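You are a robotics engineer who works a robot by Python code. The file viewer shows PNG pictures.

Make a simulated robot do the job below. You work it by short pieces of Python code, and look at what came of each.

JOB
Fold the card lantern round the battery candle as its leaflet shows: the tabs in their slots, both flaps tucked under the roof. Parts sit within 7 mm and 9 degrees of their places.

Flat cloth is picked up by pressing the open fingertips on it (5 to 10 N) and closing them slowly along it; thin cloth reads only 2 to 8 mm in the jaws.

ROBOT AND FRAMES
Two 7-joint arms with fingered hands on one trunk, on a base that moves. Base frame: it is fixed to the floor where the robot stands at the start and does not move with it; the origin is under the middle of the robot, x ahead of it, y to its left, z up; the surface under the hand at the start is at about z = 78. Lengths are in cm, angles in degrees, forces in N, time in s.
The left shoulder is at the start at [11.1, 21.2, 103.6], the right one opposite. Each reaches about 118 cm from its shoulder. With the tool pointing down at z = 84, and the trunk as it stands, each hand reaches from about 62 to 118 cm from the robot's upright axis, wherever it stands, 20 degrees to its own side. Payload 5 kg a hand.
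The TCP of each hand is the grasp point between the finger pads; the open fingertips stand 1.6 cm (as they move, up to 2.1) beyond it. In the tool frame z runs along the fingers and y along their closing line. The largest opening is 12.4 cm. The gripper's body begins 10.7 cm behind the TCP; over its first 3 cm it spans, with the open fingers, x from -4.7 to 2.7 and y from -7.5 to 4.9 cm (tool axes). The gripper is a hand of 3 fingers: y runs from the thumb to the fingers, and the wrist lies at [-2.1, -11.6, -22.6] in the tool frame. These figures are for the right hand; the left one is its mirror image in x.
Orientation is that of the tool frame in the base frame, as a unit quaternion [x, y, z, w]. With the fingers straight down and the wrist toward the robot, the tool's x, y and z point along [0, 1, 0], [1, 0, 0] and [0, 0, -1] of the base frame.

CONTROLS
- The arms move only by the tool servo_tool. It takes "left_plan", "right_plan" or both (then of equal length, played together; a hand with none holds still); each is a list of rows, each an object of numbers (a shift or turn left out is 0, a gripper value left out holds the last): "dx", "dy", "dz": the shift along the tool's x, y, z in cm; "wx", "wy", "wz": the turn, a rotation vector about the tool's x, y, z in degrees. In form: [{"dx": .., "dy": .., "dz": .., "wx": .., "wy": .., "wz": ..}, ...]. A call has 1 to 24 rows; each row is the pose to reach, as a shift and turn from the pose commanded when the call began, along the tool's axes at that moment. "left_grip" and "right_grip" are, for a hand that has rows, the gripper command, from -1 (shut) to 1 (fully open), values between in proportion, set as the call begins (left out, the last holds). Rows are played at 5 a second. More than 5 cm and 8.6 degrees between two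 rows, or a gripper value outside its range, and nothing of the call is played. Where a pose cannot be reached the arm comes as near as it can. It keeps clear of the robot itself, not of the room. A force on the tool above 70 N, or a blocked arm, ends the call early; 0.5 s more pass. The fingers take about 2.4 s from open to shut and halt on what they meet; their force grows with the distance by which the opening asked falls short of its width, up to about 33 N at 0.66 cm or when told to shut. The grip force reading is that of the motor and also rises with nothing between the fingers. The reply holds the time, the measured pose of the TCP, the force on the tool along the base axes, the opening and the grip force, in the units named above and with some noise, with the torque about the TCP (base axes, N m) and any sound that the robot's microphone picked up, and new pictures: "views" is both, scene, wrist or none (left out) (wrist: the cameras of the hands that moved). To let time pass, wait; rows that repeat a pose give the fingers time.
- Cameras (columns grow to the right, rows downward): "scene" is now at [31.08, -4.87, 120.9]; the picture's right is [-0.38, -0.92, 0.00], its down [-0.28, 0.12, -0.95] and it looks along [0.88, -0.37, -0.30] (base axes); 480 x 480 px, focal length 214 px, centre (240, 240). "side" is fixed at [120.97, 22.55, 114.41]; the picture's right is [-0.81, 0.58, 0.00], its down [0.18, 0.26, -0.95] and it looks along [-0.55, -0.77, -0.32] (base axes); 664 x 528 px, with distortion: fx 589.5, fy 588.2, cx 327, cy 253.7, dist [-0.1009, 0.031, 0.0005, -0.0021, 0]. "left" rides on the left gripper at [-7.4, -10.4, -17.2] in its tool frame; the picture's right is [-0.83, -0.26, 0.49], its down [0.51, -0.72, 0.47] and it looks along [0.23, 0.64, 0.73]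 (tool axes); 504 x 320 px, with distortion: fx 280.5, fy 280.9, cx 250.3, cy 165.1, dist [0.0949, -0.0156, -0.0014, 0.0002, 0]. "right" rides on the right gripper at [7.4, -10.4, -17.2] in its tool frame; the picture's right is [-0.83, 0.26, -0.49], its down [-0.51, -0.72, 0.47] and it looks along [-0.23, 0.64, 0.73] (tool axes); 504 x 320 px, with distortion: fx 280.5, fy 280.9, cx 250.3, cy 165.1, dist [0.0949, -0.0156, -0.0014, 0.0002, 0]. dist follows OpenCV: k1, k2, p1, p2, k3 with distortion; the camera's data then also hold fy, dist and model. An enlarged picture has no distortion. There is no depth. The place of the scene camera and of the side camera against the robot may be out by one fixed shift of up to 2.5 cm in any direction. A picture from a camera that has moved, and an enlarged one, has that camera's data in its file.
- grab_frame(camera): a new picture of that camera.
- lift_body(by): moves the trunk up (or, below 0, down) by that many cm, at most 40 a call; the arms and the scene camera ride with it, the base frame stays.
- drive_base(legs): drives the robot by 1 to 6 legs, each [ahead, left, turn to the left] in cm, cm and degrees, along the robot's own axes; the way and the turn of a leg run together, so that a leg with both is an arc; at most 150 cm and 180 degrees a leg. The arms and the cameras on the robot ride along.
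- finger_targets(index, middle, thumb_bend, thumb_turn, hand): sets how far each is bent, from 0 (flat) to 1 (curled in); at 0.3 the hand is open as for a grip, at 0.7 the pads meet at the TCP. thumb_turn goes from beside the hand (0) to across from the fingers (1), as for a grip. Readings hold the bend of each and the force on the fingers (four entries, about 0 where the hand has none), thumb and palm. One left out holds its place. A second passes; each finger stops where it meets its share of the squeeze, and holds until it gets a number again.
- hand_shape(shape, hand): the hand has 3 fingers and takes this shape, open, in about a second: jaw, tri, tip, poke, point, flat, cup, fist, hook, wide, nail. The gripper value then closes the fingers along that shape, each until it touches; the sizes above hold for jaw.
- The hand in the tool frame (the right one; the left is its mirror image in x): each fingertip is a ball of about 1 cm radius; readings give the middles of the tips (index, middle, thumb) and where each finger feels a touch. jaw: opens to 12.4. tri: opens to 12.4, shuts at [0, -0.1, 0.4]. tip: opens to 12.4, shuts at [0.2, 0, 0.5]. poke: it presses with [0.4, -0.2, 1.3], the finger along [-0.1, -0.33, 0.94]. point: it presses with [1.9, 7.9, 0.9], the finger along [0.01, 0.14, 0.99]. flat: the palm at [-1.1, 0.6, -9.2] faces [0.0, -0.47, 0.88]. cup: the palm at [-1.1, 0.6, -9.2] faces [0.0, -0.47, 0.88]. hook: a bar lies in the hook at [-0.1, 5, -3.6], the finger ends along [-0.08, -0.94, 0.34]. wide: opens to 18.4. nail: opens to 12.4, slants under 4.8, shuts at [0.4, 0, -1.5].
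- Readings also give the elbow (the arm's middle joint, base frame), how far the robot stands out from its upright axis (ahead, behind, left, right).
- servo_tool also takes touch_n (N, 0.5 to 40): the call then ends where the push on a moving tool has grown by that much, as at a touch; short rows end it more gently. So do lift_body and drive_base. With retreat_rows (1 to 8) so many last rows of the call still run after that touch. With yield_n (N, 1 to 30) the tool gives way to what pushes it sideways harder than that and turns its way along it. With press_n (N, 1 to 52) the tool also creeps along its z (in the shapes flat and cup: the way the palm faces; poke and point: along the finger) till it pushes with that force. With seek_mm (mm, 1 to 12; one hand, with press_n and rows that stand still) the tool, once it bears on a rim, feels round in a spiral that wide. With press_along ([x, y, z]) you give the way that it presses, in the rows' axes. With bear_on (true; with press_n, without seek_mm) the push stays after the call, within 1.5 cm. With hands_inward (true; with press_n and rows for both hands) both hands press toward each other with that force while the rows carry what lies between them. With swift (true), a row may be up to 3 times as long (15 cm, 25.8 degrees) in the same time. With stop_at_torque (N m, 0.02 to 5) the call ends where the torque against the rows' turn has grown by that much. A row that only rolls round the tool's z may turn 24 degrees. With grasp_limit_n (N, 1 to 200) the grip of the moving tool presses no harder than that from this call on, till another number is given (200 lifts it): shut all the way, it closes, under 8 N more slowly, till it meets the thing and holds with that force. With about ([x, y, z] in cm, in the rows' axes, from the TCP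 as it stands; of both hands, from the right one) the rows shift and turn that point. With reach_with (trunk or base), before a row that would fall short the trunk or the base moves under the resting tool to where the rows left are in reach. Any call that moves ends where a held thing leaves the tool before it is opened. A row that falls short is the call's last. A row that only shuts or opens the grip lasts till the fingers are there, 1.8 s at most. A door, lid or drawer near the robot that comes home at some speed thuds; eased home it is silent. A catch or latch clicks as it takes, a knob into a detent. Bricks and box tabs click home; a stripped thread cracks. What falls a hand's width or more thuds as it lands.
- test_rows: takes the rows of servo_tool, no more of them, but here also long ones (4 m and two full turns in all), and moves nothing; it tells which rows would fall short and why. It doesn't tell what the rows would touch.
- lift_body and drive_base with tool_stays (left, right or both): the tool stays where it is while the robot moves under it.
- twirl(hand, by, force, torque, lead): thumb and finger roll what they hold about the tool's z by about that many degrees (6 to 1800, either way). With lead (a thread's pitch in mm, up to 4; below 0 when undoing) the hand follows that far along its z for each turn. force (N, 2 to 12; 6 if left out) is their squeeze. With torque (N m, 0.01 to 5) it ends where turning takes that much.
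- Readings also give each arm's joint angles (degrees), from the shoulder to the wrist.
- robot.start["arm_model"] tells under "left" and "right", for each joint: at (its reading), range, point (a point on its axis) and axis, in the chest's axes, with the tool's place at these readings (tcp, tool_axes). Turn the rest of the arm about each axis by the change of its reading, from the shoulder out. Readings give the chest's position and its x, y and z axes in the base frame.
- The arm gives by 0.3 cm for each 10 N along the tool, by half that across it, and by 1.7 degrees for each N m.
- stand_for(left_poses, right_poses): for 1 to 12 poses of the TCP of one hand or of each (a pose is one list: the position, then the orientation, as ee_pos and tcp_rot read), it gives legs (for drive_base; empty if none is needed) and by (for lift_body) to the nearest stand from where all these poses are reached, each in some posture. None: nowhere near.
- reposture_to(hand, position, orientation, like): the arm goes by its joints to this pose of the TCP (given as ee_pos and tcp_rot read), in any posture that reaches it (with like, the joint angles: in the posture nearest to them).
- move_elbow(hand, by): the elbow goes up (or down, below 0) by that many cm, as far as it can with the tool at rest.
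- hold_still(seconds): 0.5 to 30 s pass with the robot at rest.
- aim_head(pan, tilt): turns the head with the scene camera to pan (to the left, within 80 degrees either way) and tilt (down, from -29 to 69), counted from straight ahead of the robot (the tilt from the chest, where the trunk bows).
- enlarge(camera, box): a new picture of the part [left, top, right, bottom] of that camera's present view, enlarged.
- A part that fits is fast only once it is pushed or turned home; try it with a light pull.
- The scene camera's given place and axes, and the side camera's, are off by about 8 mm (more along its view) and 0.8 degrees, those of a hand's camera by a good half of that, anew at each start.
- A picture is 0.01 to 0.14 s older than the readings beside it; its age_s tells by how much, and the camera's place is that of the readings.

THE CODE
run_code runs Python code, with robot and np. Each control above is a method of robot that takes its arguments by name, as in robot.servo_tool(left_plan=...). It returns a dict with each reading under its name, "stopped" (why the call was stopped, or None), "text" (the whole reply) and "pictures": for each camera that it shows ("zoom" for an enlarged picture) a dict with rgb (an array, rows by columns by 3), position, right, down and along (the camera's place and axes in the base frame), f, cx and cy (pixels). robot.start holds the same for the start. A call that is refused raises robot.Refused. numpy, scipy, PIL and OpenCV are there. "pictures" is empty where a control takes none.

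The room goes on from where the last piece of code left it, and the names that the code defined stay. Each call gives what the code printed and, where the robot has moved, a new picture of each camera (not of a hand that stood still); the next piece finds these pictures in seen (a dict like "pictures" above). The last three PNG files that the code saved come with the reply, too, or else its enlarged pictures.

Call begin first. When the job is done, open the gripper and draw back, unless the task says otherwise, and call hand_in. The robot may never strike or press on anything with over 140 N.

Request:
begin()

```text
The code runs in /workdir/runs/start0.
time_s: 0.0
left_ee_pos: [70.32, -6.77, 99.07]
left_tcp_rot: [0.707, 0.707, 0.0, 0.0]
left_wrist_force: [-0.7, -0.8, -0.4]
left_torque: [0.01, 0.0, 0.0]
left_gripper_width: 12.38
left_grip_force: 0.0
left_shape: jaw
left_bend: [0.3, 0.3, 0.3, 0.97]
left_finger forces: [0.1, 0.0, 0.0, 0.1, 0.0, 0.0]
left_fingertips: [[-0.89, 7.16, 0.4], [1.62, 7.21, 0.5], [0.03, -7.16, 0.24]]
left_joint angles: [121.2, 18.9, -58.2, 112.8, 53.3, -115.2, 73.3]
left_elbow: [57.12, 33.83, 99.47]
right_ee_pos: [58.81, -58.89, 106.05]
right_tcp_rot: [0.707, 0.707, 0.0, 0.0]
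right_wrist_force: [0.0, 0.0, 0.0]
right_torque: [0.02, -0.02, 0.01]
right_gripper_width: 12.38
right_grip_force: 0.1
right_shape: jaw
right_bend: [0.3, 0.3, 0.3, 0.97]
right_finger forces: [0.1, 0.0, 0.0, 0.0, 0.0, 0.0]
right_fingertips: [[0.89, 7.1, 0.37], [-1.63, 7.13, 0.52], [-0.03, -7.26, 0.15]]
right_joint angles: [27.4, 84.8, 48.8, 109.0, 86.8, -91.6, 15.1]
right_elbow: [13.1, -69.12, 101.76]
trunk travel left (down, up): [-22.5, 33.8]
robot x, y, heading: [0.04, 0.21, -0.2]
stands out: [79.8, 30.2, 42.2, 76.4]
chest position: [9.5, 0.01, 104.9]
chest axes: [[0.7808, 0.0, -0.6248], [0.0, 1.0, 0.0], [0.6248, 0.0, 0.7808]]
head pan, tilt: [-22.5, 17.7]
at 0 s; pictures: scene, right, left, side
```

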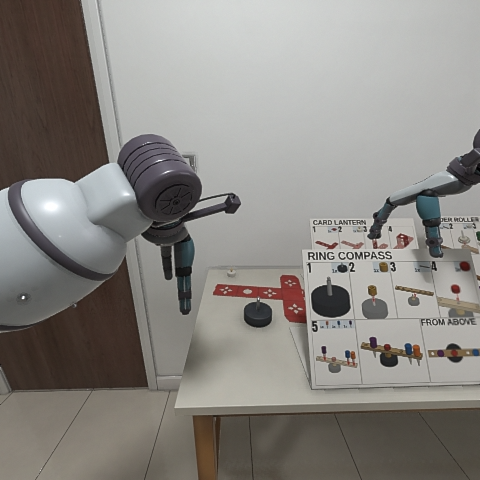

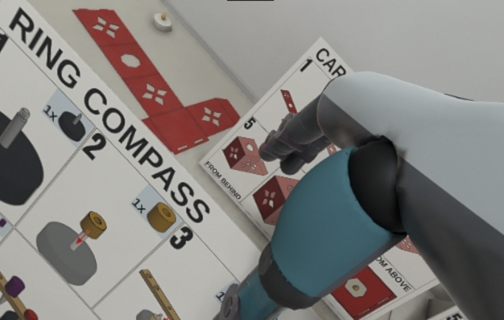

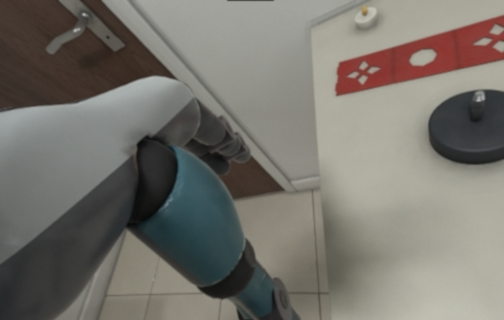

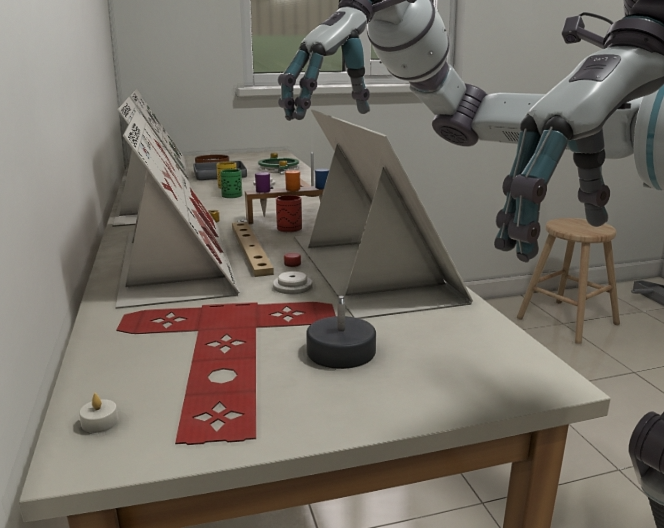

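```python
from PIL import Image
import json
def save(p,name,scale=1):
    im=Image.fromarray(p['rgb'] if isinstance(p,dict) else p)
    if scale!=1: im=im.resize((int(im.width*scale),int(im.height*scale)),Image.LANCZOS)
    im.save(name)
print(robot.start.keys())
print(robot.start['text'] if 'text' in robot.start else '')
print(robot.start['arm_model'])
r=robot.enlarge(camera='scene',box=[300,205,440,275])
print({k:(v if k!='rgb' else v.shape) for k,v in r['pictures']['zoom'].items()})
r=robot.enlarge(camera='side',box=[60,270,400,470])
r=robot.enlarge(camera='right',box=[180,20,460,320])
```

```text
dict_keys(['stopped', 'text', 'time_s', 'left_ee_pos', 'left_tcp_rot', 'left_wrist_force', 'left_torque', 'left_gripper_width', 'left_grip_force', 'left_shape', 'left_bend', 'left_finger forces', 'left_fingertips', 'left_joint angles', 'left_elbow', 'right_ee_pos', 'right_tcp_rot', 'right_wrist_force', 'right_torque', 'right_gripper_width', 'right_grip_force', 'right_shape', 'right_bend', 'right_finger forces', 'right_fingertips', 'right_joint angles', 'right_elbow', 'trunk travel left (down, up)', 'robot x, y, heading', 'stands out', 'chest position', 'chest axes', 'head pan, tilt', 'pictures', 'arm_model'])
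time_s: 0.0
left_ee_pos: [70.32, -6.77, 99.07]
left_tcp_rot: [0.707, 0.707, 0.0, 0.0]
left_wrist_force: [-0.7, -0.8, -0.4]
left_torque: [0.01, 0.0, 0.0]
left_gripper_width: 12.38
left_grip_force: 0.0
left_shape: jaw
left_bend: [0.3, 0.3, 0.3, 0.97]
left_finger forces: [0.1, 0.0, 0.0, 0.1, 0.0, 0.0]
left_fingertips: [[-0.89, 7.16, 0.4], [1.62, 7.21, 0.5], [0.03, -7.16, 0.24]]
left_joint angles: [121.2, 18.9, -58.2, 112.8, 53.3, -115.2, 73.3]
left_elbow: [57.12, 33.83, 99.47]
right_ee_pos: [58.81, -58.89, 106.05]
right_tcp_rot: [0.707, 0.707, 0.0, 0.0]
right_wrist_force: [0.0, 0.0, 0.0]
right_torque: [0.02, -0.02, 0.01]
right_gripper_width: 12.38
right_grip_force: 0.1
right_shape: jaw
right_bend: [0.3, 0.3, 0.3, 0.97]
right_finger forces: [0.1, 0.0, 0.0, 0.0, 0.0, 0.0]
right_fingertips: [[0.89, 7.1, 0.37], [-1.63, 7.13, 0.52], [-0.03, -7.26, 0.15]]
right_joint angles: [27.4, 84.8, 48.8, 109.0, 86.8, -91.6, 15.1]
right_elbow: [13.1, -69.12, 101.76]
trunk travel left (down, up): [-22.5, 33.8]
robot x, y, heading: [0.04, 0.21, -0.2]
stands out: [79.8, 30.2, 42.2, 76.4]
chest position: [9.5, 0.01, 104.9]
chest axes: [[0.7808, 0.0, -0.6248], [0.0, 1.0, 0.0], [0.6248, 0.0, 0.7808]]
head pan, tilt: [-22.5, 17.7]
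{'left': {'at': [121.16, 18.9, -58.24, 112.78, 53.31, -115.17, 73.28], 'range': [[-66.0, 170.0], [-23.0, 147.0], [-147.0, 147.0], [2.0, 144.0], [-164.0, 164.0], [-115.0, 115.0], [-172.0, 172.0]], 'point': [[2.0, 12.79, 0.0], [2.0, 21.17, 0.0], [13.62, 25.82, 7.03], [40.6, 33.78, 25.55], [38.33, 21.48, 33.04], [27.9, -4.56, 43.77], [33.23, -4.56, 42.4]], 'axis': [[0.0, -1.0, 0.0], [-0.5174, 0.0, 0.8558], [-0.8096, -0.3239, -0.4895], [0.5858, -0.498, -0.6394], [0.3472, 0.8671, -0.3572], [-0.2373, -0.2873, -0.928], [-0.9688, -0.0004, 0.2478]], 'slides': [False, False, False, False, False, False, False], 'tcp': [51.03, -6.68, 33.39], 'tool_axes': [[-0.0003, 1.0, 0.0006], [0.781, -0.0001, 0.6246], [0.6246, 0.0006, -0.781]]}, 'right': {'at': [27.42, 84.79, 48.83, 109.04, 86.83, -91.57, 15.08], 'range': [[-66.0, 170.0], [-23.0, 147.0], [-147.0, 147.0], [2.0, 144.0], [-164.0, 164.0], [-115.0, 115.0], [-172.0, 172.0]], 'point': [[2.0, -12.8, 0.0], [2.0, -21.17, 0.0], [2.6, -35.47, -1.16], [4.86, -69.06, -0.38], [8.28, -68.84, 13.8], [14.66, -61.03, 42.08], [19.99, -61.03, 40.72]], 'axis': [[0.0, -1.0, 0.0], [-0.8876, 0.0, -0.4606], [0.0418, -0.9959, -0.0806], [-0.9701, -0.0598, 0.2352], [0.2123, 0.2603, 0.9419], [0.0638, -0.9655, 0.2524], [0.9689, -0.0007, -0.2473]], 'slides': [False, False, False, False, False, False, False], 'tcp': [37.79, -58.91, 31.71], 'tool_axes': [[0.0006, 1.0, -0.0004], [0.7806, -0.0002, 0.625], [0.625, -0.0007, -0.7806]]}}
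{'position': array([ 31.08,  -4.87, 120.9 ]), 'right': array([-0.3832, -0.9236,  0.    ]), 'down': array([-0.2811,  0.1166, -0.9526]), 'along': array([ 0.8798, -0.3651, -0.3044]), 'f': 734.7, 'cx': -205.7, 'cy': 240.0, 'age_s': 0.029, 'rgb': (480, 480, 3)}
at 0 s; pictures: 002_zoom.png, 003_zoom.png, 004_zoom.png
```

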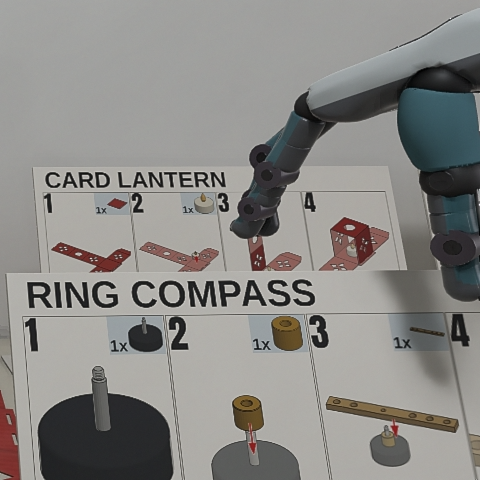

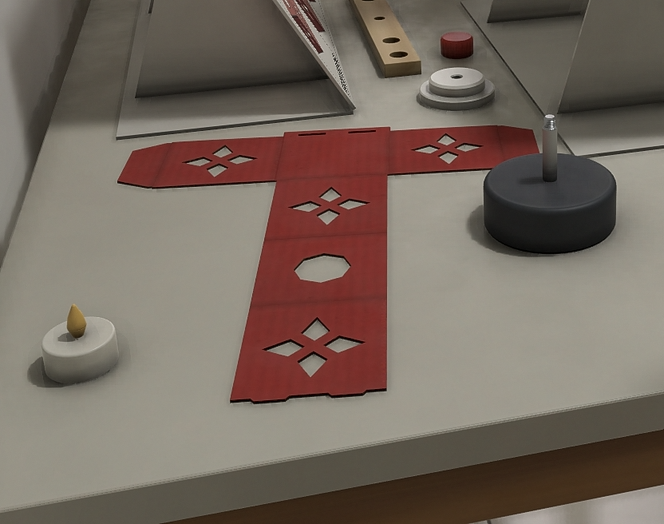

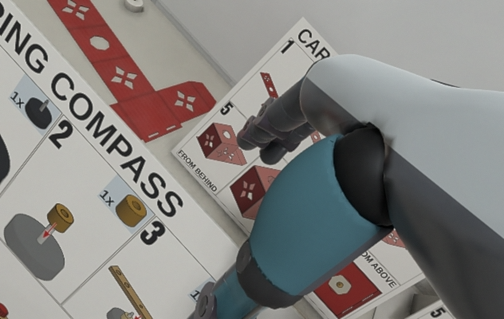

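```python
import cv2
from scipy.spatial.transform import Rotation as Rot
np.set_printoptions(precision=2,suppress=True,linewidth=160)
P0=robot.start['pictures']
for k,p in P0.items(): print(k,{a:(b if a!='rgb' else b.shape) for a,b in p.items()})
def ray(p,u,v):
    fx=p['f']; fy=p.get('fy',fx)
    if p.get('dist') is not None:
        K=np.array([[fx,0,p['cx']],[0,fy,p['cy']],[0,0,1]])
        x,y=cv2.undistortPoints(np.array([[[u,v]]],float),K,np.array(p['dist'],float))[0,0]
    else: x=(u-p['cx'])/fx; y=(v-p['cy'])/fy
    d=x*np.array(p['right'])+y*np.array(p['down'])+np.array(p['along'])
    return np.array(p['position'],float),d/np.linalg.norm(d)
def onz(p,u,v,z=78):
    o,d=ray(p,u,v); return o+d*(z-o[2])/d[2]
def proj(p,X):
    X=np.atleast_2d(np.array(X,float))-np.array(p['position'])
    c=np.stack([X@np.array(p['right']),X@np.array(p['down']),X@np.array(p['along'])],1)
    fx=p['f']; fy=p.get('fy',fx)
    K=np.array([[fx,0,p['cx']],[0,fy,p['cy']],[0,0,1]])
    d=np.array(p['dist'],float) if p.get('dist') is not None else np.zeros(5)
    return cv2.projectPoints(c,np.zeros(3),np.zeros(3),K,d)[0][:,0]
def tri(obs):
    A=np.zeros((3,3));b=np.zeros(3)
    R=[ray(*o) for o in obs]
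    for o,d in R:
        M=np.eye(3)-np.outer(d,d);A+=M;b+=M@o
    X=np.linalg.solve(A,b)
    return X,[float(np.linalg.norm(np.cross(X-o,d))) for o,d in R]
s=P0['side']
for n,uv in dict(c1=(176,443),c2=(256,438),b1=(202,305),b2=(257,303),wl=(117,329),wr=(333,310),candle=(98,425),disc=(341,357),tab1=(20,503),tab2=(609,399),lf1=(116,306),lf2=(238,294),rc=(471,304),rc2=(350,319)).items():
    print(n,onz(s,*uv))
s=P0['scene']
for n,uv in dict(c1=(217,284),c2=(213,295),candle=(231,275),disc=(258,320),t1=(175,407),t2=(208,267),rc=(311,389),rc2=(290,328)).items():
    print(n,onz(s,*uv))
print(tri([(P0['scene'],310,219),(P0['side'],126,120)]))
print(tri([(P0['scene'],302,250),(P0['side'],382,133)]))
```

```text
scene {'position': array([ 31.08,  -4.87, 120.9 ]), 'right': array([-0.38, -0.92,  0.  ]), 'down': array([-0.28,  0.12, -0.95]), 'along': array([ 0.88, -0.37, -0.3 ]), 'f': 214.3, 'cx': 240.0, 'cy': 240.0, 'age_s': 0.029, 'rgb': (480, 480, 3)}
right {'position': array([ 48.45, -51.52, 123.13]), 'right': array([ 0.26, -0.83,  0.49]), 'down': array([-0.72, -0.51, -0.47]), 'along': array([ 0.64, -0.23, -0.73]), 'f': 280.5, 'cx': 250.3, 'cy': 165.1, 'fy': 280.9, 'dist': array([ 0.09, -0.02, -0.  ,  0.  ,  0.  ]), 'model': 'radial', 'age_s': 0.025, 'rgb': (320, 504, 3)}
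left {'position': array([ 59.74, -14.03, 116.22]), 'right': array([-0.26, -0.83, -0.49]), 'down': array([-0.72,  0.51, -0.47]), 'along': array([ 0.64,  0.23, -0.73]), 'f': 280.5, 'cx': 250.3, 'cy': 165.1, 'fy': 280.9, 'dist': array([ 0.09, -0.02, -0.  ,  0.  ,  0.  ]), 'model': 'radial', 'age_s': 0.033, 'rgb': (320, 504, 3)}
side {'position': array([120.97,  22.55, 114.41]), 'right': array([-0.81,  0.58,  0.  ]), 'down': array([ 0.18,  0.26, -0.95]), 'along': array([-0.55, -0.77, -0.32]), 'f': 589.5, 'cx': 327.0, 'cy': 253.7, 'fy': 588.2, 'dist': array([-0.1 ,  0.03,  0.  , -0.  ,  0.  ]), 'model': 'radial', 'age_s': 0.048, 'rgb': (528, 664, 3)}
c1 [104.67 -26.16  78.  ]
c2 [ 97.67 -22.33  78.  ]
b1 [ 87.93 -56.93  78.  ]
b2 [ 80.56 -52.68  78.  ]
wl [101.5  -55.94  78.  ]
wr [ 72.49 -43.62  78.  ]
candle [110.33 -33.72  78.  ]
disc [ 80.41 -31.04  78.  ]
tab1 [119.44 -25.64  78.  ]
tab2 [61.82 -4.74 78.  ]
lf1 [ 99.13 -64.29  78.  ]
lf2 [ 81.26 -57.71  78.  ]
rc [ 53.67 -32.81  78.  ]
rc2 [ 72.38 -39.54  78.  ]
c1 [105.15 -25.64  78.  ]
c2 [ 97.98 -21.97  78.  ]
candle [110.35 -33.53  78.  ]
disc [ 79.35 -30.81  78.  ]
t1 [62.92 -4.63 78.  ]
t2 [122.21 -26.35  78.  ]
rc [ 55.82 -31.05  78.  ]
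rc2 [ 72.71 -37.73  78.  ]
(array([ 95.43, -60.68, 105.06]), [1.4893849823562373, 1.489384982356222])
(array([ 69.28, -36.69, 104.2 ]), [0.9160651655984298, 0.9160651655984603])
at 0 s; pictures: none, as the robot has not moved
```

```python
last=dict(robot.start)
def upd(r):
    global last
    for k,v in r.items():
        if k not in('pictures',): last[k]=v
    return r
def pose(h): return np.array(last[h+'_ee_pos'],float),Rot.from_quat(last[h+'_tcp_rot'])
def mkrows(p0,R0,ways,step=3.0,astep=6.0):
    rows=[];pp,RR=p0,R0
    for p,R in ways:
        p=np.array(p,float); dR=(RR.inv()*R).as_rotvec()
        n=max(1,int(np.ceil(max(np.linalg.norm(p-pp)/step,np.degrees(np.linalg.norm(dR))/astep))))
        for i in range(1,n+1):
            rows.append((pp+(p-pp)*i/n,RR*Rot.from_rotvec(dR*i/n)))
        pp,RR=p,R
    return rows
def rel(p0,R0,rows):
    out=[]
    for p,R in rows:
        d=R0.inv().apply(p-p0);w=np.degrees((R0.inv()*R).as_rotvec())
        out.append(dict(zip(['dx','dy','dz','wx','wy','wz'],[float(x) for x in list(d)+list(w)])))
    return out
def brief(r,hs=('left','right')):
    for h in hs:
        if h+'_ee_pos' in r:
            print(h,'pos',r[h+'_ee_pos'],'q',r[h+'_tcp_rot'],'F',r.get(h+'_wrist_force'),'w',r.get(h+'_gripper_width'),'ff',r.get(h+'_finger forces'))
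    if r.get('stopped'): print('STOPPED',r['stopped'])
def goto(h,p,R=None,step=3.0,astep=6.0,grip=None,quiet=False,**kw):
    p0,R0=pose(h)
    if R is None:R=R0
    rows=mkrows(p0,R0,[(p,R)],step,astep)
    while rows:
        ch,rows=rows[:24],rows[24:]
        a={h+'_plan':rel(p0,R0,ch)}
        if grip is not None:a[h+'_grip']=grip
        r=upd(robot.servo_tool(**a,**kw))
        p0,R0=pose(h)
        if r['stopped']:break
    if not quiet: brief(r,(h,))
    return r
def test(h,p,R):
    p0,R0=pose(h)
    r=robot.test_rows(**{h+'_plan':rel(p0,R0,[(np.array(p,float),R)])})
    print(r['text']); return r
RD=Rot.from_quat([.7071,.7071,0,0])
def Rz(a): return Rot.from_euler('z',a,degrees=True)
test('right',[66,-85,116],RD)
goto('right',[58.8,-59,116],RD)
r=goto('right',[66,-85,116],RD)
print(r['text'])
```

```text
every row is in reach
right fingertips at the last pose, as now bent (base frame): [[73.1, -84.1, 115.6], [73.2, -86.6, 115.5], [58.8, -85.0, 115.8]]
right pos [58.71, -59.01, 115.87] q [0.707, 0.707, 0.0, 0.0] F [0.0, 0.2, 0.4] w 12.37 ff [0.0, 0.0, 0.0, 0.1, 0.0, 0.1]
right pos [66.07, -84.96, 116.0] q [0.707, 0.707, 0.0, -0.002] F [-0.1, 0.3, 0.5] w 12.37 ff [0.1, 0.0, 0.1, 0.0, 0.0, 0.0]
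time_s: 3.6
left_ee_pos: [70.37, -6.78, 99.03]
left_tcp_rot: [0.707, 0.707, 0.001, 0.0]
left_wrist_force: [-0.4, 0.0, 0.2]
left_torque: [0.02, -0.02, -0.01]
left_gripper_width: 12.38
left_grip_force: 0.1
left_shape: jaw
left_bend: [0.3, 0.3, 0.3, 0.97]
left_finger forces: [0.1, 0.1, 0.0, 0.1, 0.0, 0.1]
left_fingertips: [[-0.89, 7.16, 0.4], [1.62, 7.21, 0.5], [0.03, -7.16, 0.24]]
left_joint angles: [121.1, 18.9, -58.3, 112.8, 53.3, -115.1, 73.3]
left_elbow: [57.11, 33.72, 99.41]
right_ee_pos: [66.07, -84.96, 116.0]
right_tcp_rot: [0.707, 0.707, 0.0, -0.002]
right_wrist_force: [-0.1, 0.3, 0.5]
right_torque: [0.03, 0.02, -0.02]
right_gripper_width: 12.37
right_grip_force: 0.0
right_shape: jaw
right_bend: [0.3, 0.3, 0.3, 0.97]
right_finger forces: [0.1, 0.0, 0.1, 0.0, 0.0, 0.0]
right_fingertips: [[0.89, 7.1, 0.37], [-1.63, 7.13, 0.52], [-0.03, -7.26, 0.15]]
right_joint angles: [12.6, 109.3, 47.6, 50.0, 107.6, -83.1, -25.0]
right_elbow: [21.13, -65.37, 118.93]
right joints allow a turn about the tool's z of: [140.0, -30.0]
trunk travel left (down, up): [-22.5, 33.8]
robot x, y, heading: [0.05, 0.21, -0.2]
stands out: [79.8, 30.2, 42.2, 92.7]
chest position: [9.62, -0.0, 104.93]
chest axes: [[0.7809, 0.0001, -0.6247], [0.0, 1.0, 0.0001], [0.6247, -0.0001, 0.7809]]
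head pan, tilt: [-22.5, 17.7]
at 4 s; pictures: scene, right, side
```

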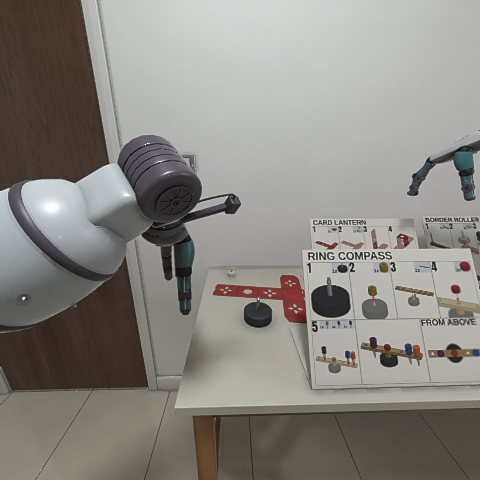

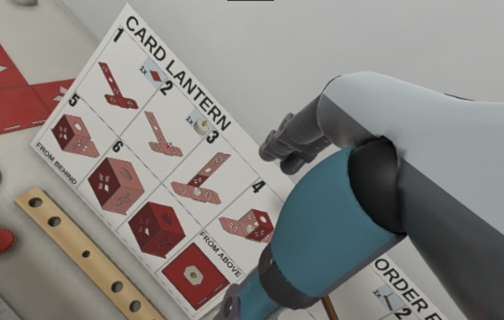

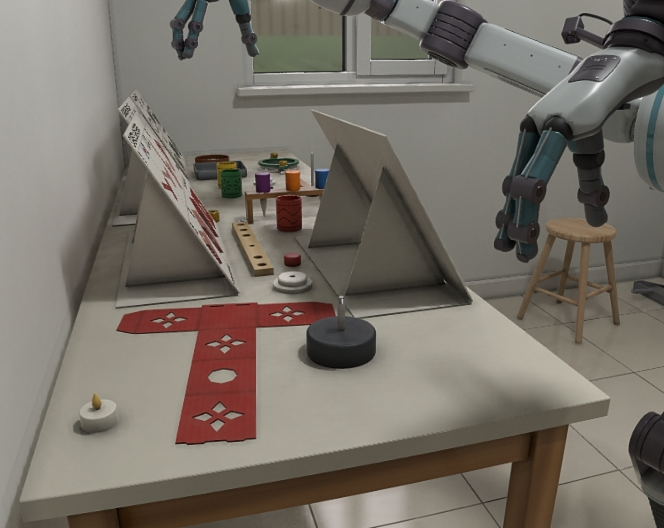

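```python
r=goto('right',[66,-90,115],RD)
p=robot.grab_frame(camera='right')['pictures']['right']
save(p,'r.png',2)
```

```text
right pos [66.03, -89.96, 115.07] q [0.707, 0.707, 0.001, -0.001] F [0.1, 0.3, -0.8] w 12.37 ff [0.0, 0.0, 0.1, 0.0, 0.0, 0.0]
at 4 s; pictures: scene, right, side, r.png
```

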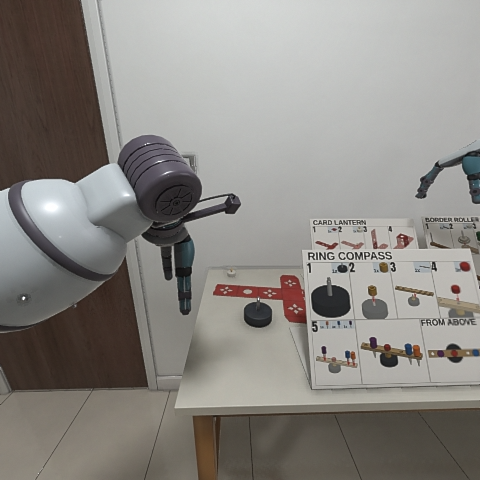

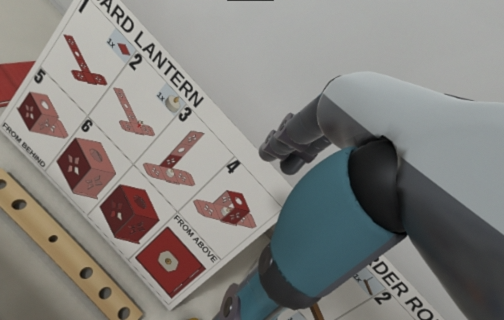

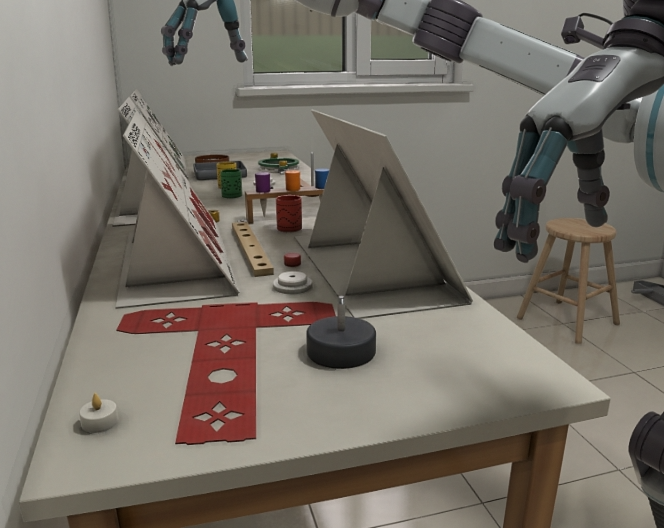

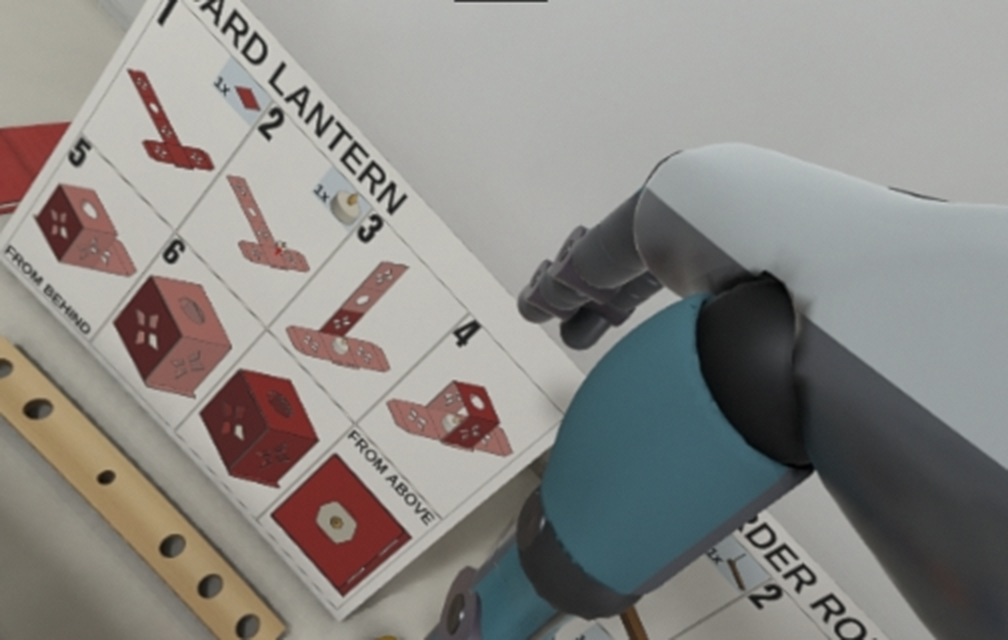

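```python
def zoom(cam,box): return robot.enlarge(camera=cam,box=[int(b) for b in box])['pictures']['zoom']
cs=[(88,58),(138,108),(170,158),(226,208),(42,113),(87,167),(130,214),(170,262)]
ims=[]
for (u,v) in cs:
    z=zoom('right',[max(0,u-66),v-42,max(0,u-66)+132,v+42])
    im=Image.fromarray(z['rgb']).resize((756,480),Image.LANCZOS)
    W=Image.new('RGB',(756,756));W.paste(im,(0,138))
    ims.append(W.rotate(46,Image.BICUBIC).crop((128,128,628,628)))
for k in range(2):
    W=Image.new('RGB',(1000,1000))
    for i in range(4): W.paste(ims[4*k+i],((i%2)*500,(i//2)*500))
    W.save(f'leaf{k}.png')
```

```text
at 4 s; pictures: leaf0.png, leaf1.png
```

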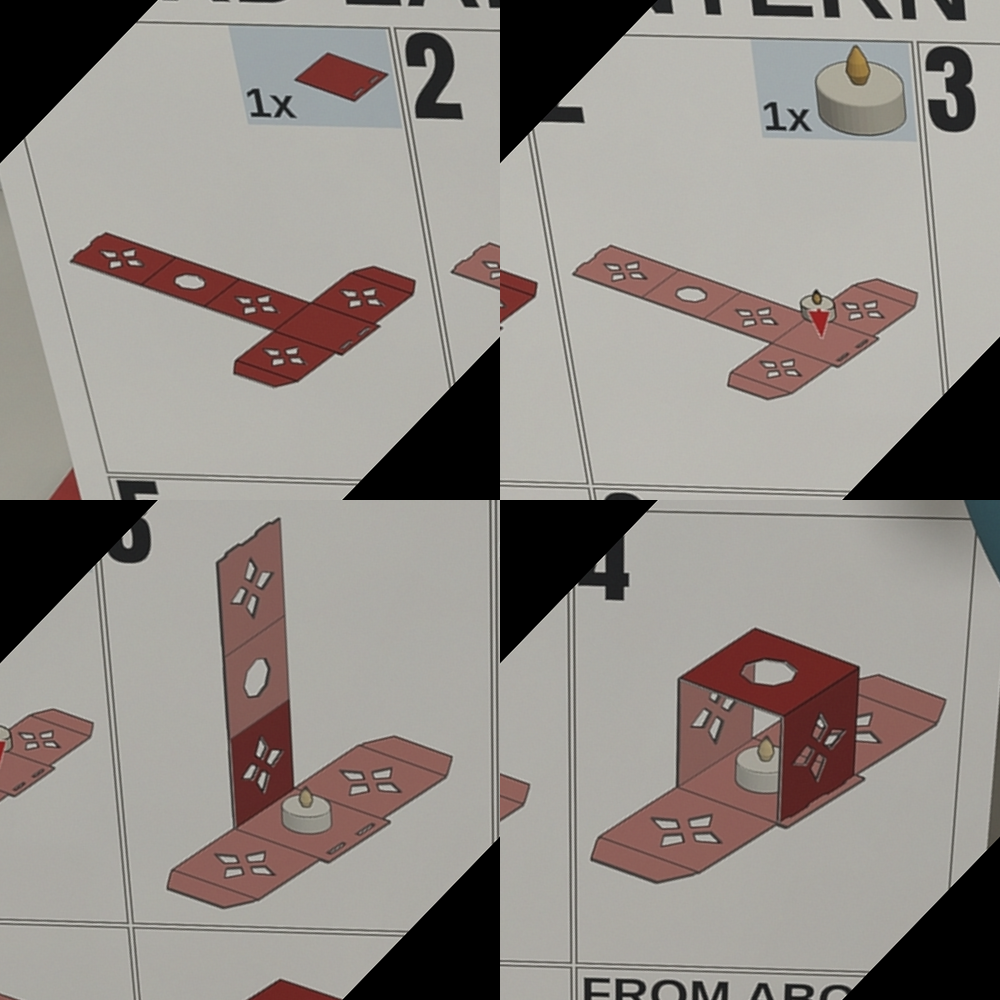

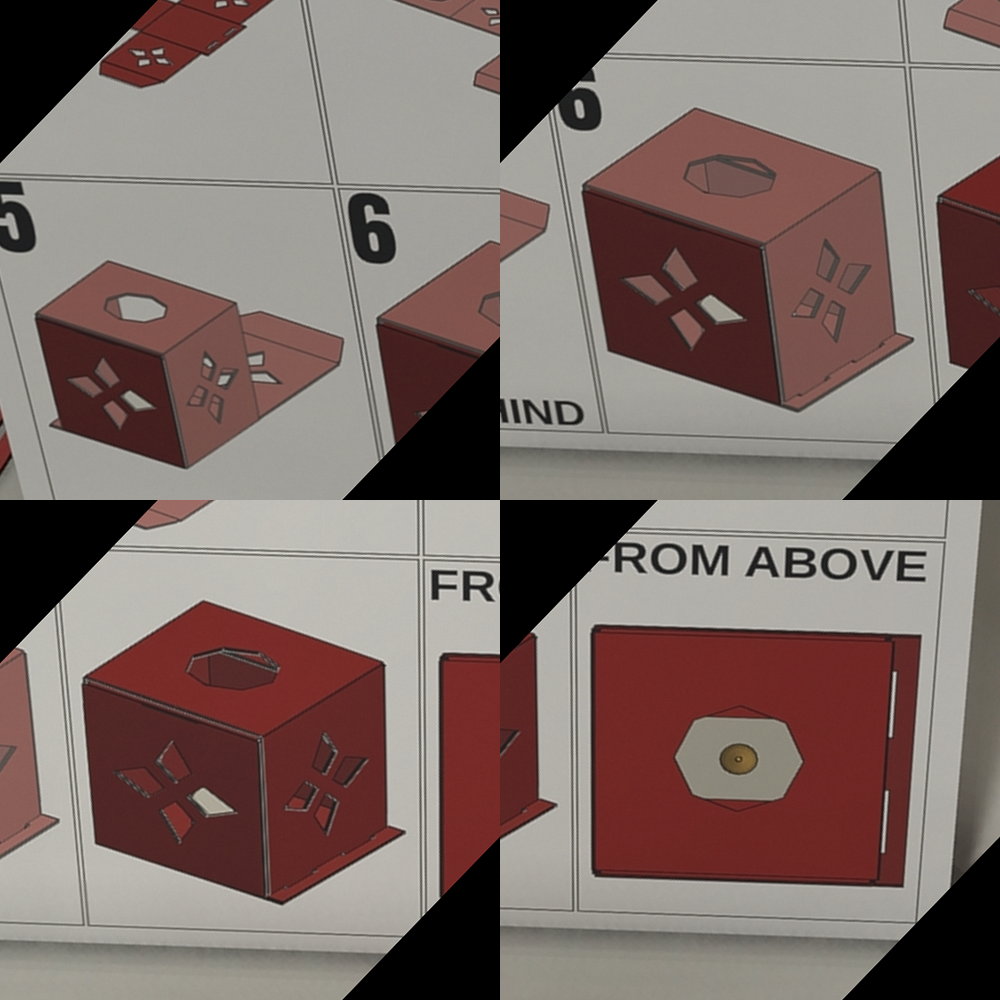

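```python
r=goto('right',[62,-55,116],RD)
zs1=zoom('side',[160,380,280,475]);save(zs1,'a.png',1.3)
zs2=zoom('side',[105,275,225,370]);save(zs2,'b.png',1.3)
zs3=zoom('side',[225,275,345,370]);save(zs3,'c.png',1.3)
```

```text
right pos [62.09, -55.05, 115.76] q [0.709, 0.706, -0.003, 0.003] F [0.2, 0.1, -0.3] w 12.37 ff [0.1, 0.1, 0.0, 0.0, 0.0, 0.1]
at 8 s; pictures: scene, right, side, a.png, b.png, c.png
```

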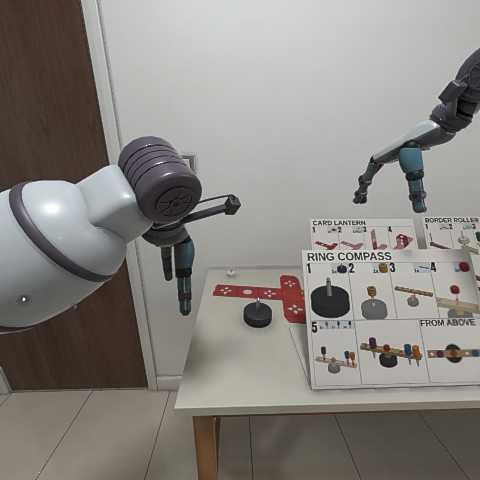

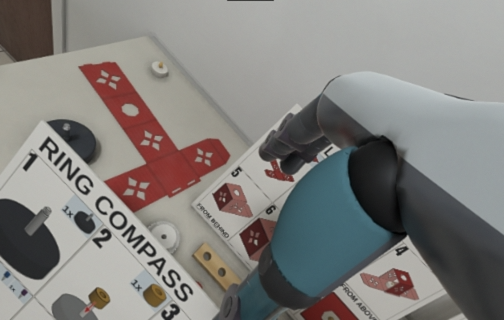

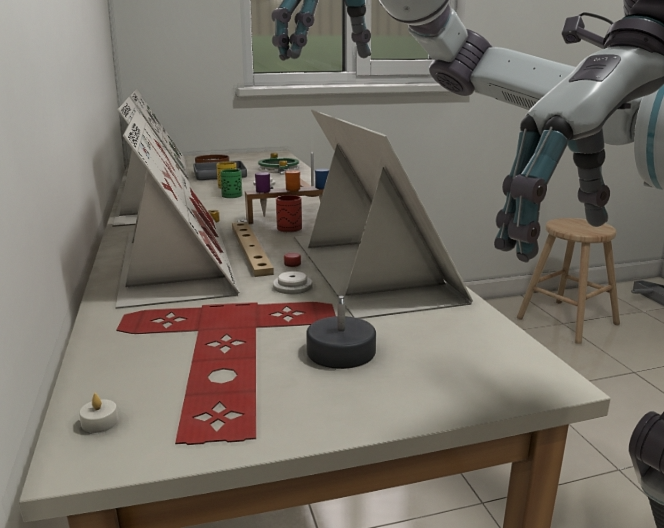

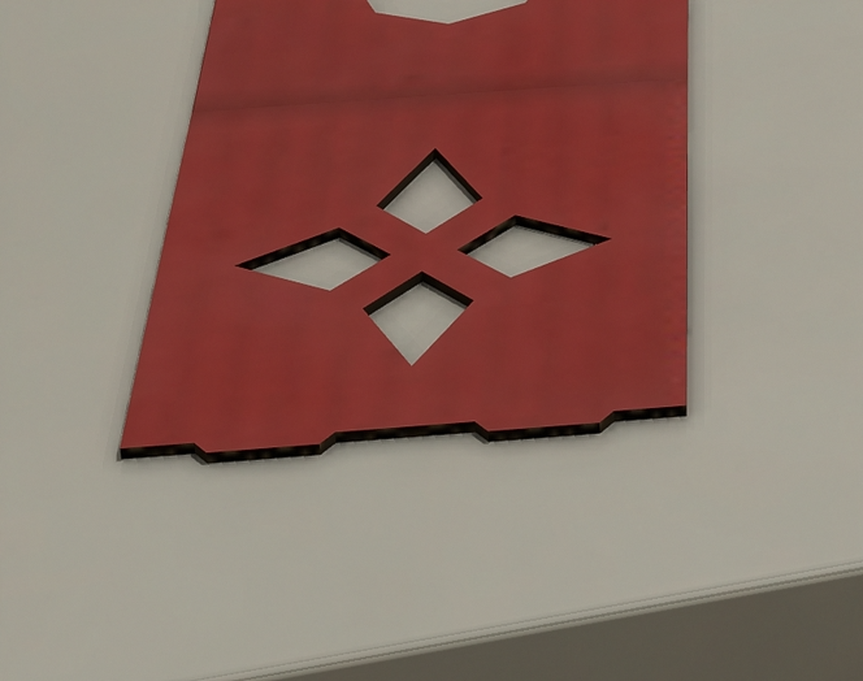

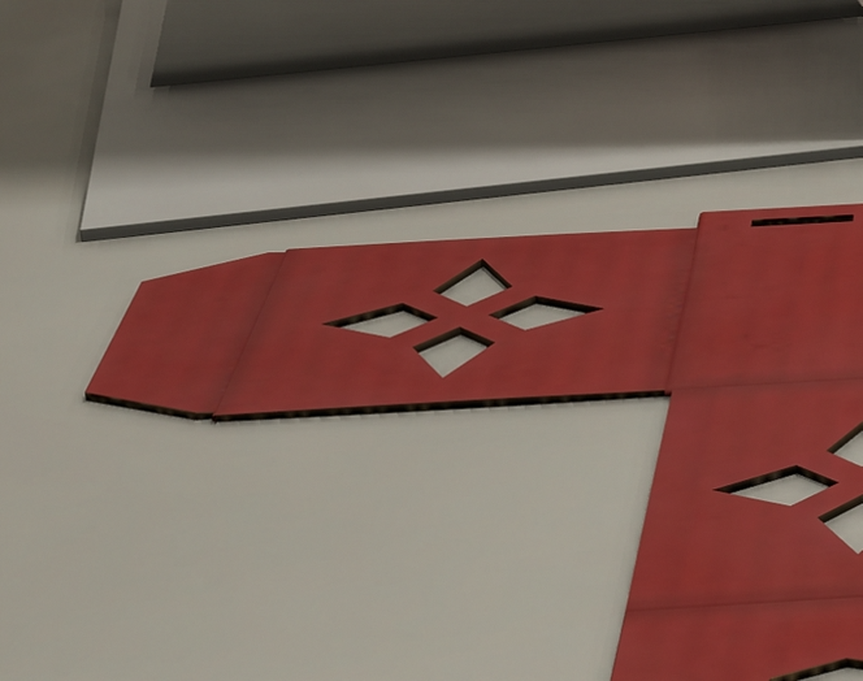

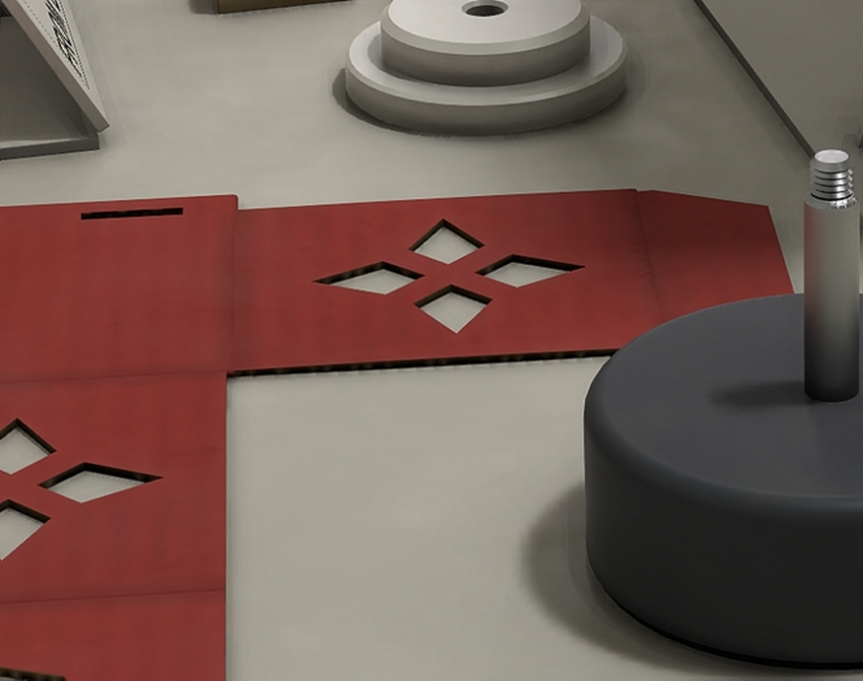

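```python
from PIL import ImageDraw
def ortho(p,x0,x1,y0,y1,z=78.15,s=15,grid=5):
    # image up = +x, left = +y
    H=int((x1-x0)*s);W=int((y1-y0)*s)
    xs=x1-(np.arange(H)+.5)/s; ys=y1-(np.arange(W)+.5)/s
    X,Y=np.meshgrid(xs,ys,indexing='ij')
    Pw=np.stack([X,Y,np.full_like(X,z)],-1).reshape(-1,3)
    uv=fproj(p,Pw).reshape(H,W,2).astype(np.float32)
    im=Image.fromarray(cv2.remap(p['rgb'],uv[...,0],uv[...,1],cv2.INTER_CUBIC))
    d=ImageDraw.Draw(im)
    if grid:
      for x in np.arange(np.ceil(x0/grid)*grid,x1,grid):
        for y in np.arange(np.ceil(y0/grid)*grid,y1,grid):
            u,v=(y1-y)*s,(x1-x)*s
            d.line([u-3,v,u+3,v],fill='cyan');d.line([u,v-3,u,v+3],fill='cyan')
        d.text((2,(x1-x)*s-5),'%g'%x,fill='yellow')
      for y in np.arange(np.ceil(y0/grid)*grid,y1,grid): d.text(((y1-y)*s-8,2),'%g'%y,fill='yellow')
    return im
def fproj(p,X):
    X=np.atleast_2d(np.array(X,float))-np.array(p['position'])
    zc=X@np.array(p['along']);x=X@np.array(p['right'])/zc;y=X@np.array(p['down'])/zc
    r2=x*x+y*y
    if p.get('dist') is not None:
        k1,k2,p1,p2,k3=p['dist'];f=1+k1*r2+k2*r2**2+k3*r2**3
        x,y=x*f+2*p1*x*y+p2*(r2+2*x*x),y*f+p1*(r2+2*y*y)+2*p2*x*y
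    o=np.stack([p['cx']+p['f']*x,p['cy']+p.get('fy',p['f'])*y],1)
    o[(zc<=0)|(r2>3)]=-1000
    return o
ortho(seen['side'],50,125,-75,0,s=12).save('a.png')
zr=zoom('right',[0,20,320,250])
ortho(zr,50,125,-75,0,s=12).save('b.png')
```

```text
at 8 s; pictures: a.png, b.png
```

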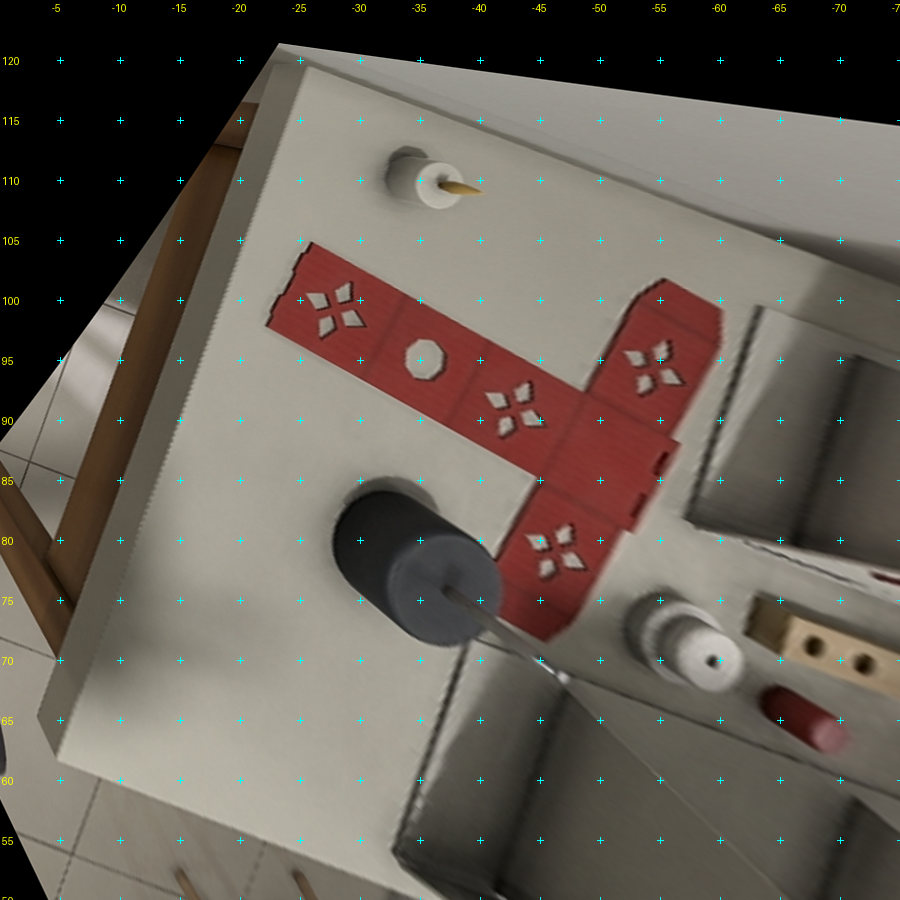

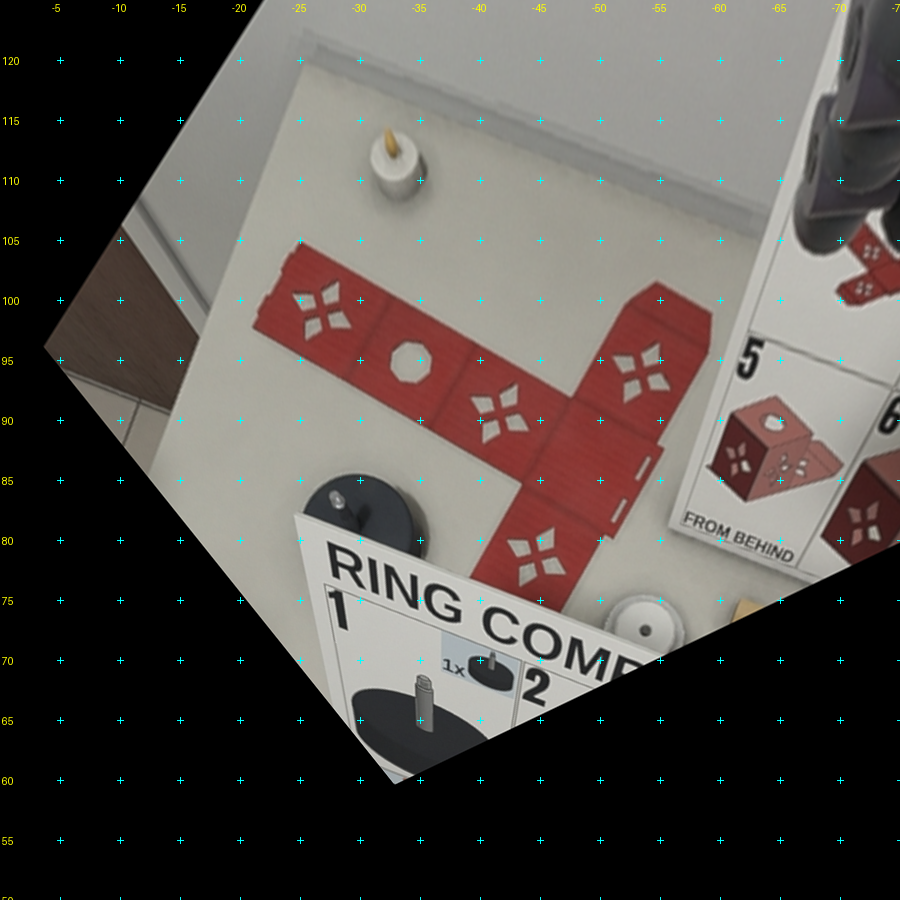

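```python
import time
ims=[]
for pan,tilt in [(75,15),(25,20),(-75,15),(0,50)]:
    r=upd(robot.aim_head(pan=pan,tilt=tilt)); ims.append(r['pictures']['scene']['rgb'])
save(np.vstack([np.hstack(ims[:2]),np.hstack(ims[2:])]),'a.png')
r=upd(robot.aim_head(pan=-22.5,tilt=-10))
print(r['text'])
```

```text
time_s: 16.9
left_ee_pos: [70.32, -6.77, 99.07]
left_tcp_rot: [0.707, 0.707, 0.0, 0.0]
left_wrist_force: [0.4, 0.6, 0.6]
left_torque: [0.03, 0.03, 0.0]
left_gripper_width: 12.38
left_grip_force: 0.1
left_shape: jaw
left_bend: [0.3, 0.3, 0.3, 0.97]
left_finger forces: [0.0, 0.1, 0.0, 0.0, 0.0, 0.0]
left_fingertips: [[-0.89, 7.16, 0.4], [1.62, 7.21, 0.5], [0.03, -7.16, 0.24]]
left_joint angles: [120.9, 19.0, -58.4, 112.8, 53.2, -115.0, 73.3]
left_elbow: [57.11, 33.72, 99.41]
right_ee_pos: [62.1, -55.03, 115.78]
right_tcp_rot: [0.708, 0.706, -0.002, 0.003]
right_wrist_force: [0.2, 0.8, 1.0]
right_torque: [0.01, 0.03, 0.01]
right_gripper_width: 12.37
right_grip_force: 0.0
right_shape: jaw
right_bend: [0.3, 0.3, 0.3, 0.97]
right_finger forces: [0.0, 0.0, 0.0, 0.0, 0.0, 0.0]
right_fingertips: [[0.89, 7.1, 0.37], [-1.63, 7.13, 0.52], [-0.03, -7.26, 0.15]]
right_joint angles: [26.5, 99.2, 48.8, 102.2, 95.3, -88.1, 18.9]
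right_elbow: [15.22, -67.91, 113.49]
trunk travel left (down, up): [-22.5, 33.8]
robot x, y, heading: [0.04, 0.21, -0.2]
stands out: [79.8, 30.2, 42.3, 75.8]
chest position: [9.46, -0.09, 105.03]
chest axes: [[0.7819, 0.0, -0.6234], [0.0, 1.0, 0.0], [0.6234, 0.0, 0.7819]]
head pan, tilt: [-22.5, -10.1]
at 17 s; pictures: scene, side, a.png
```

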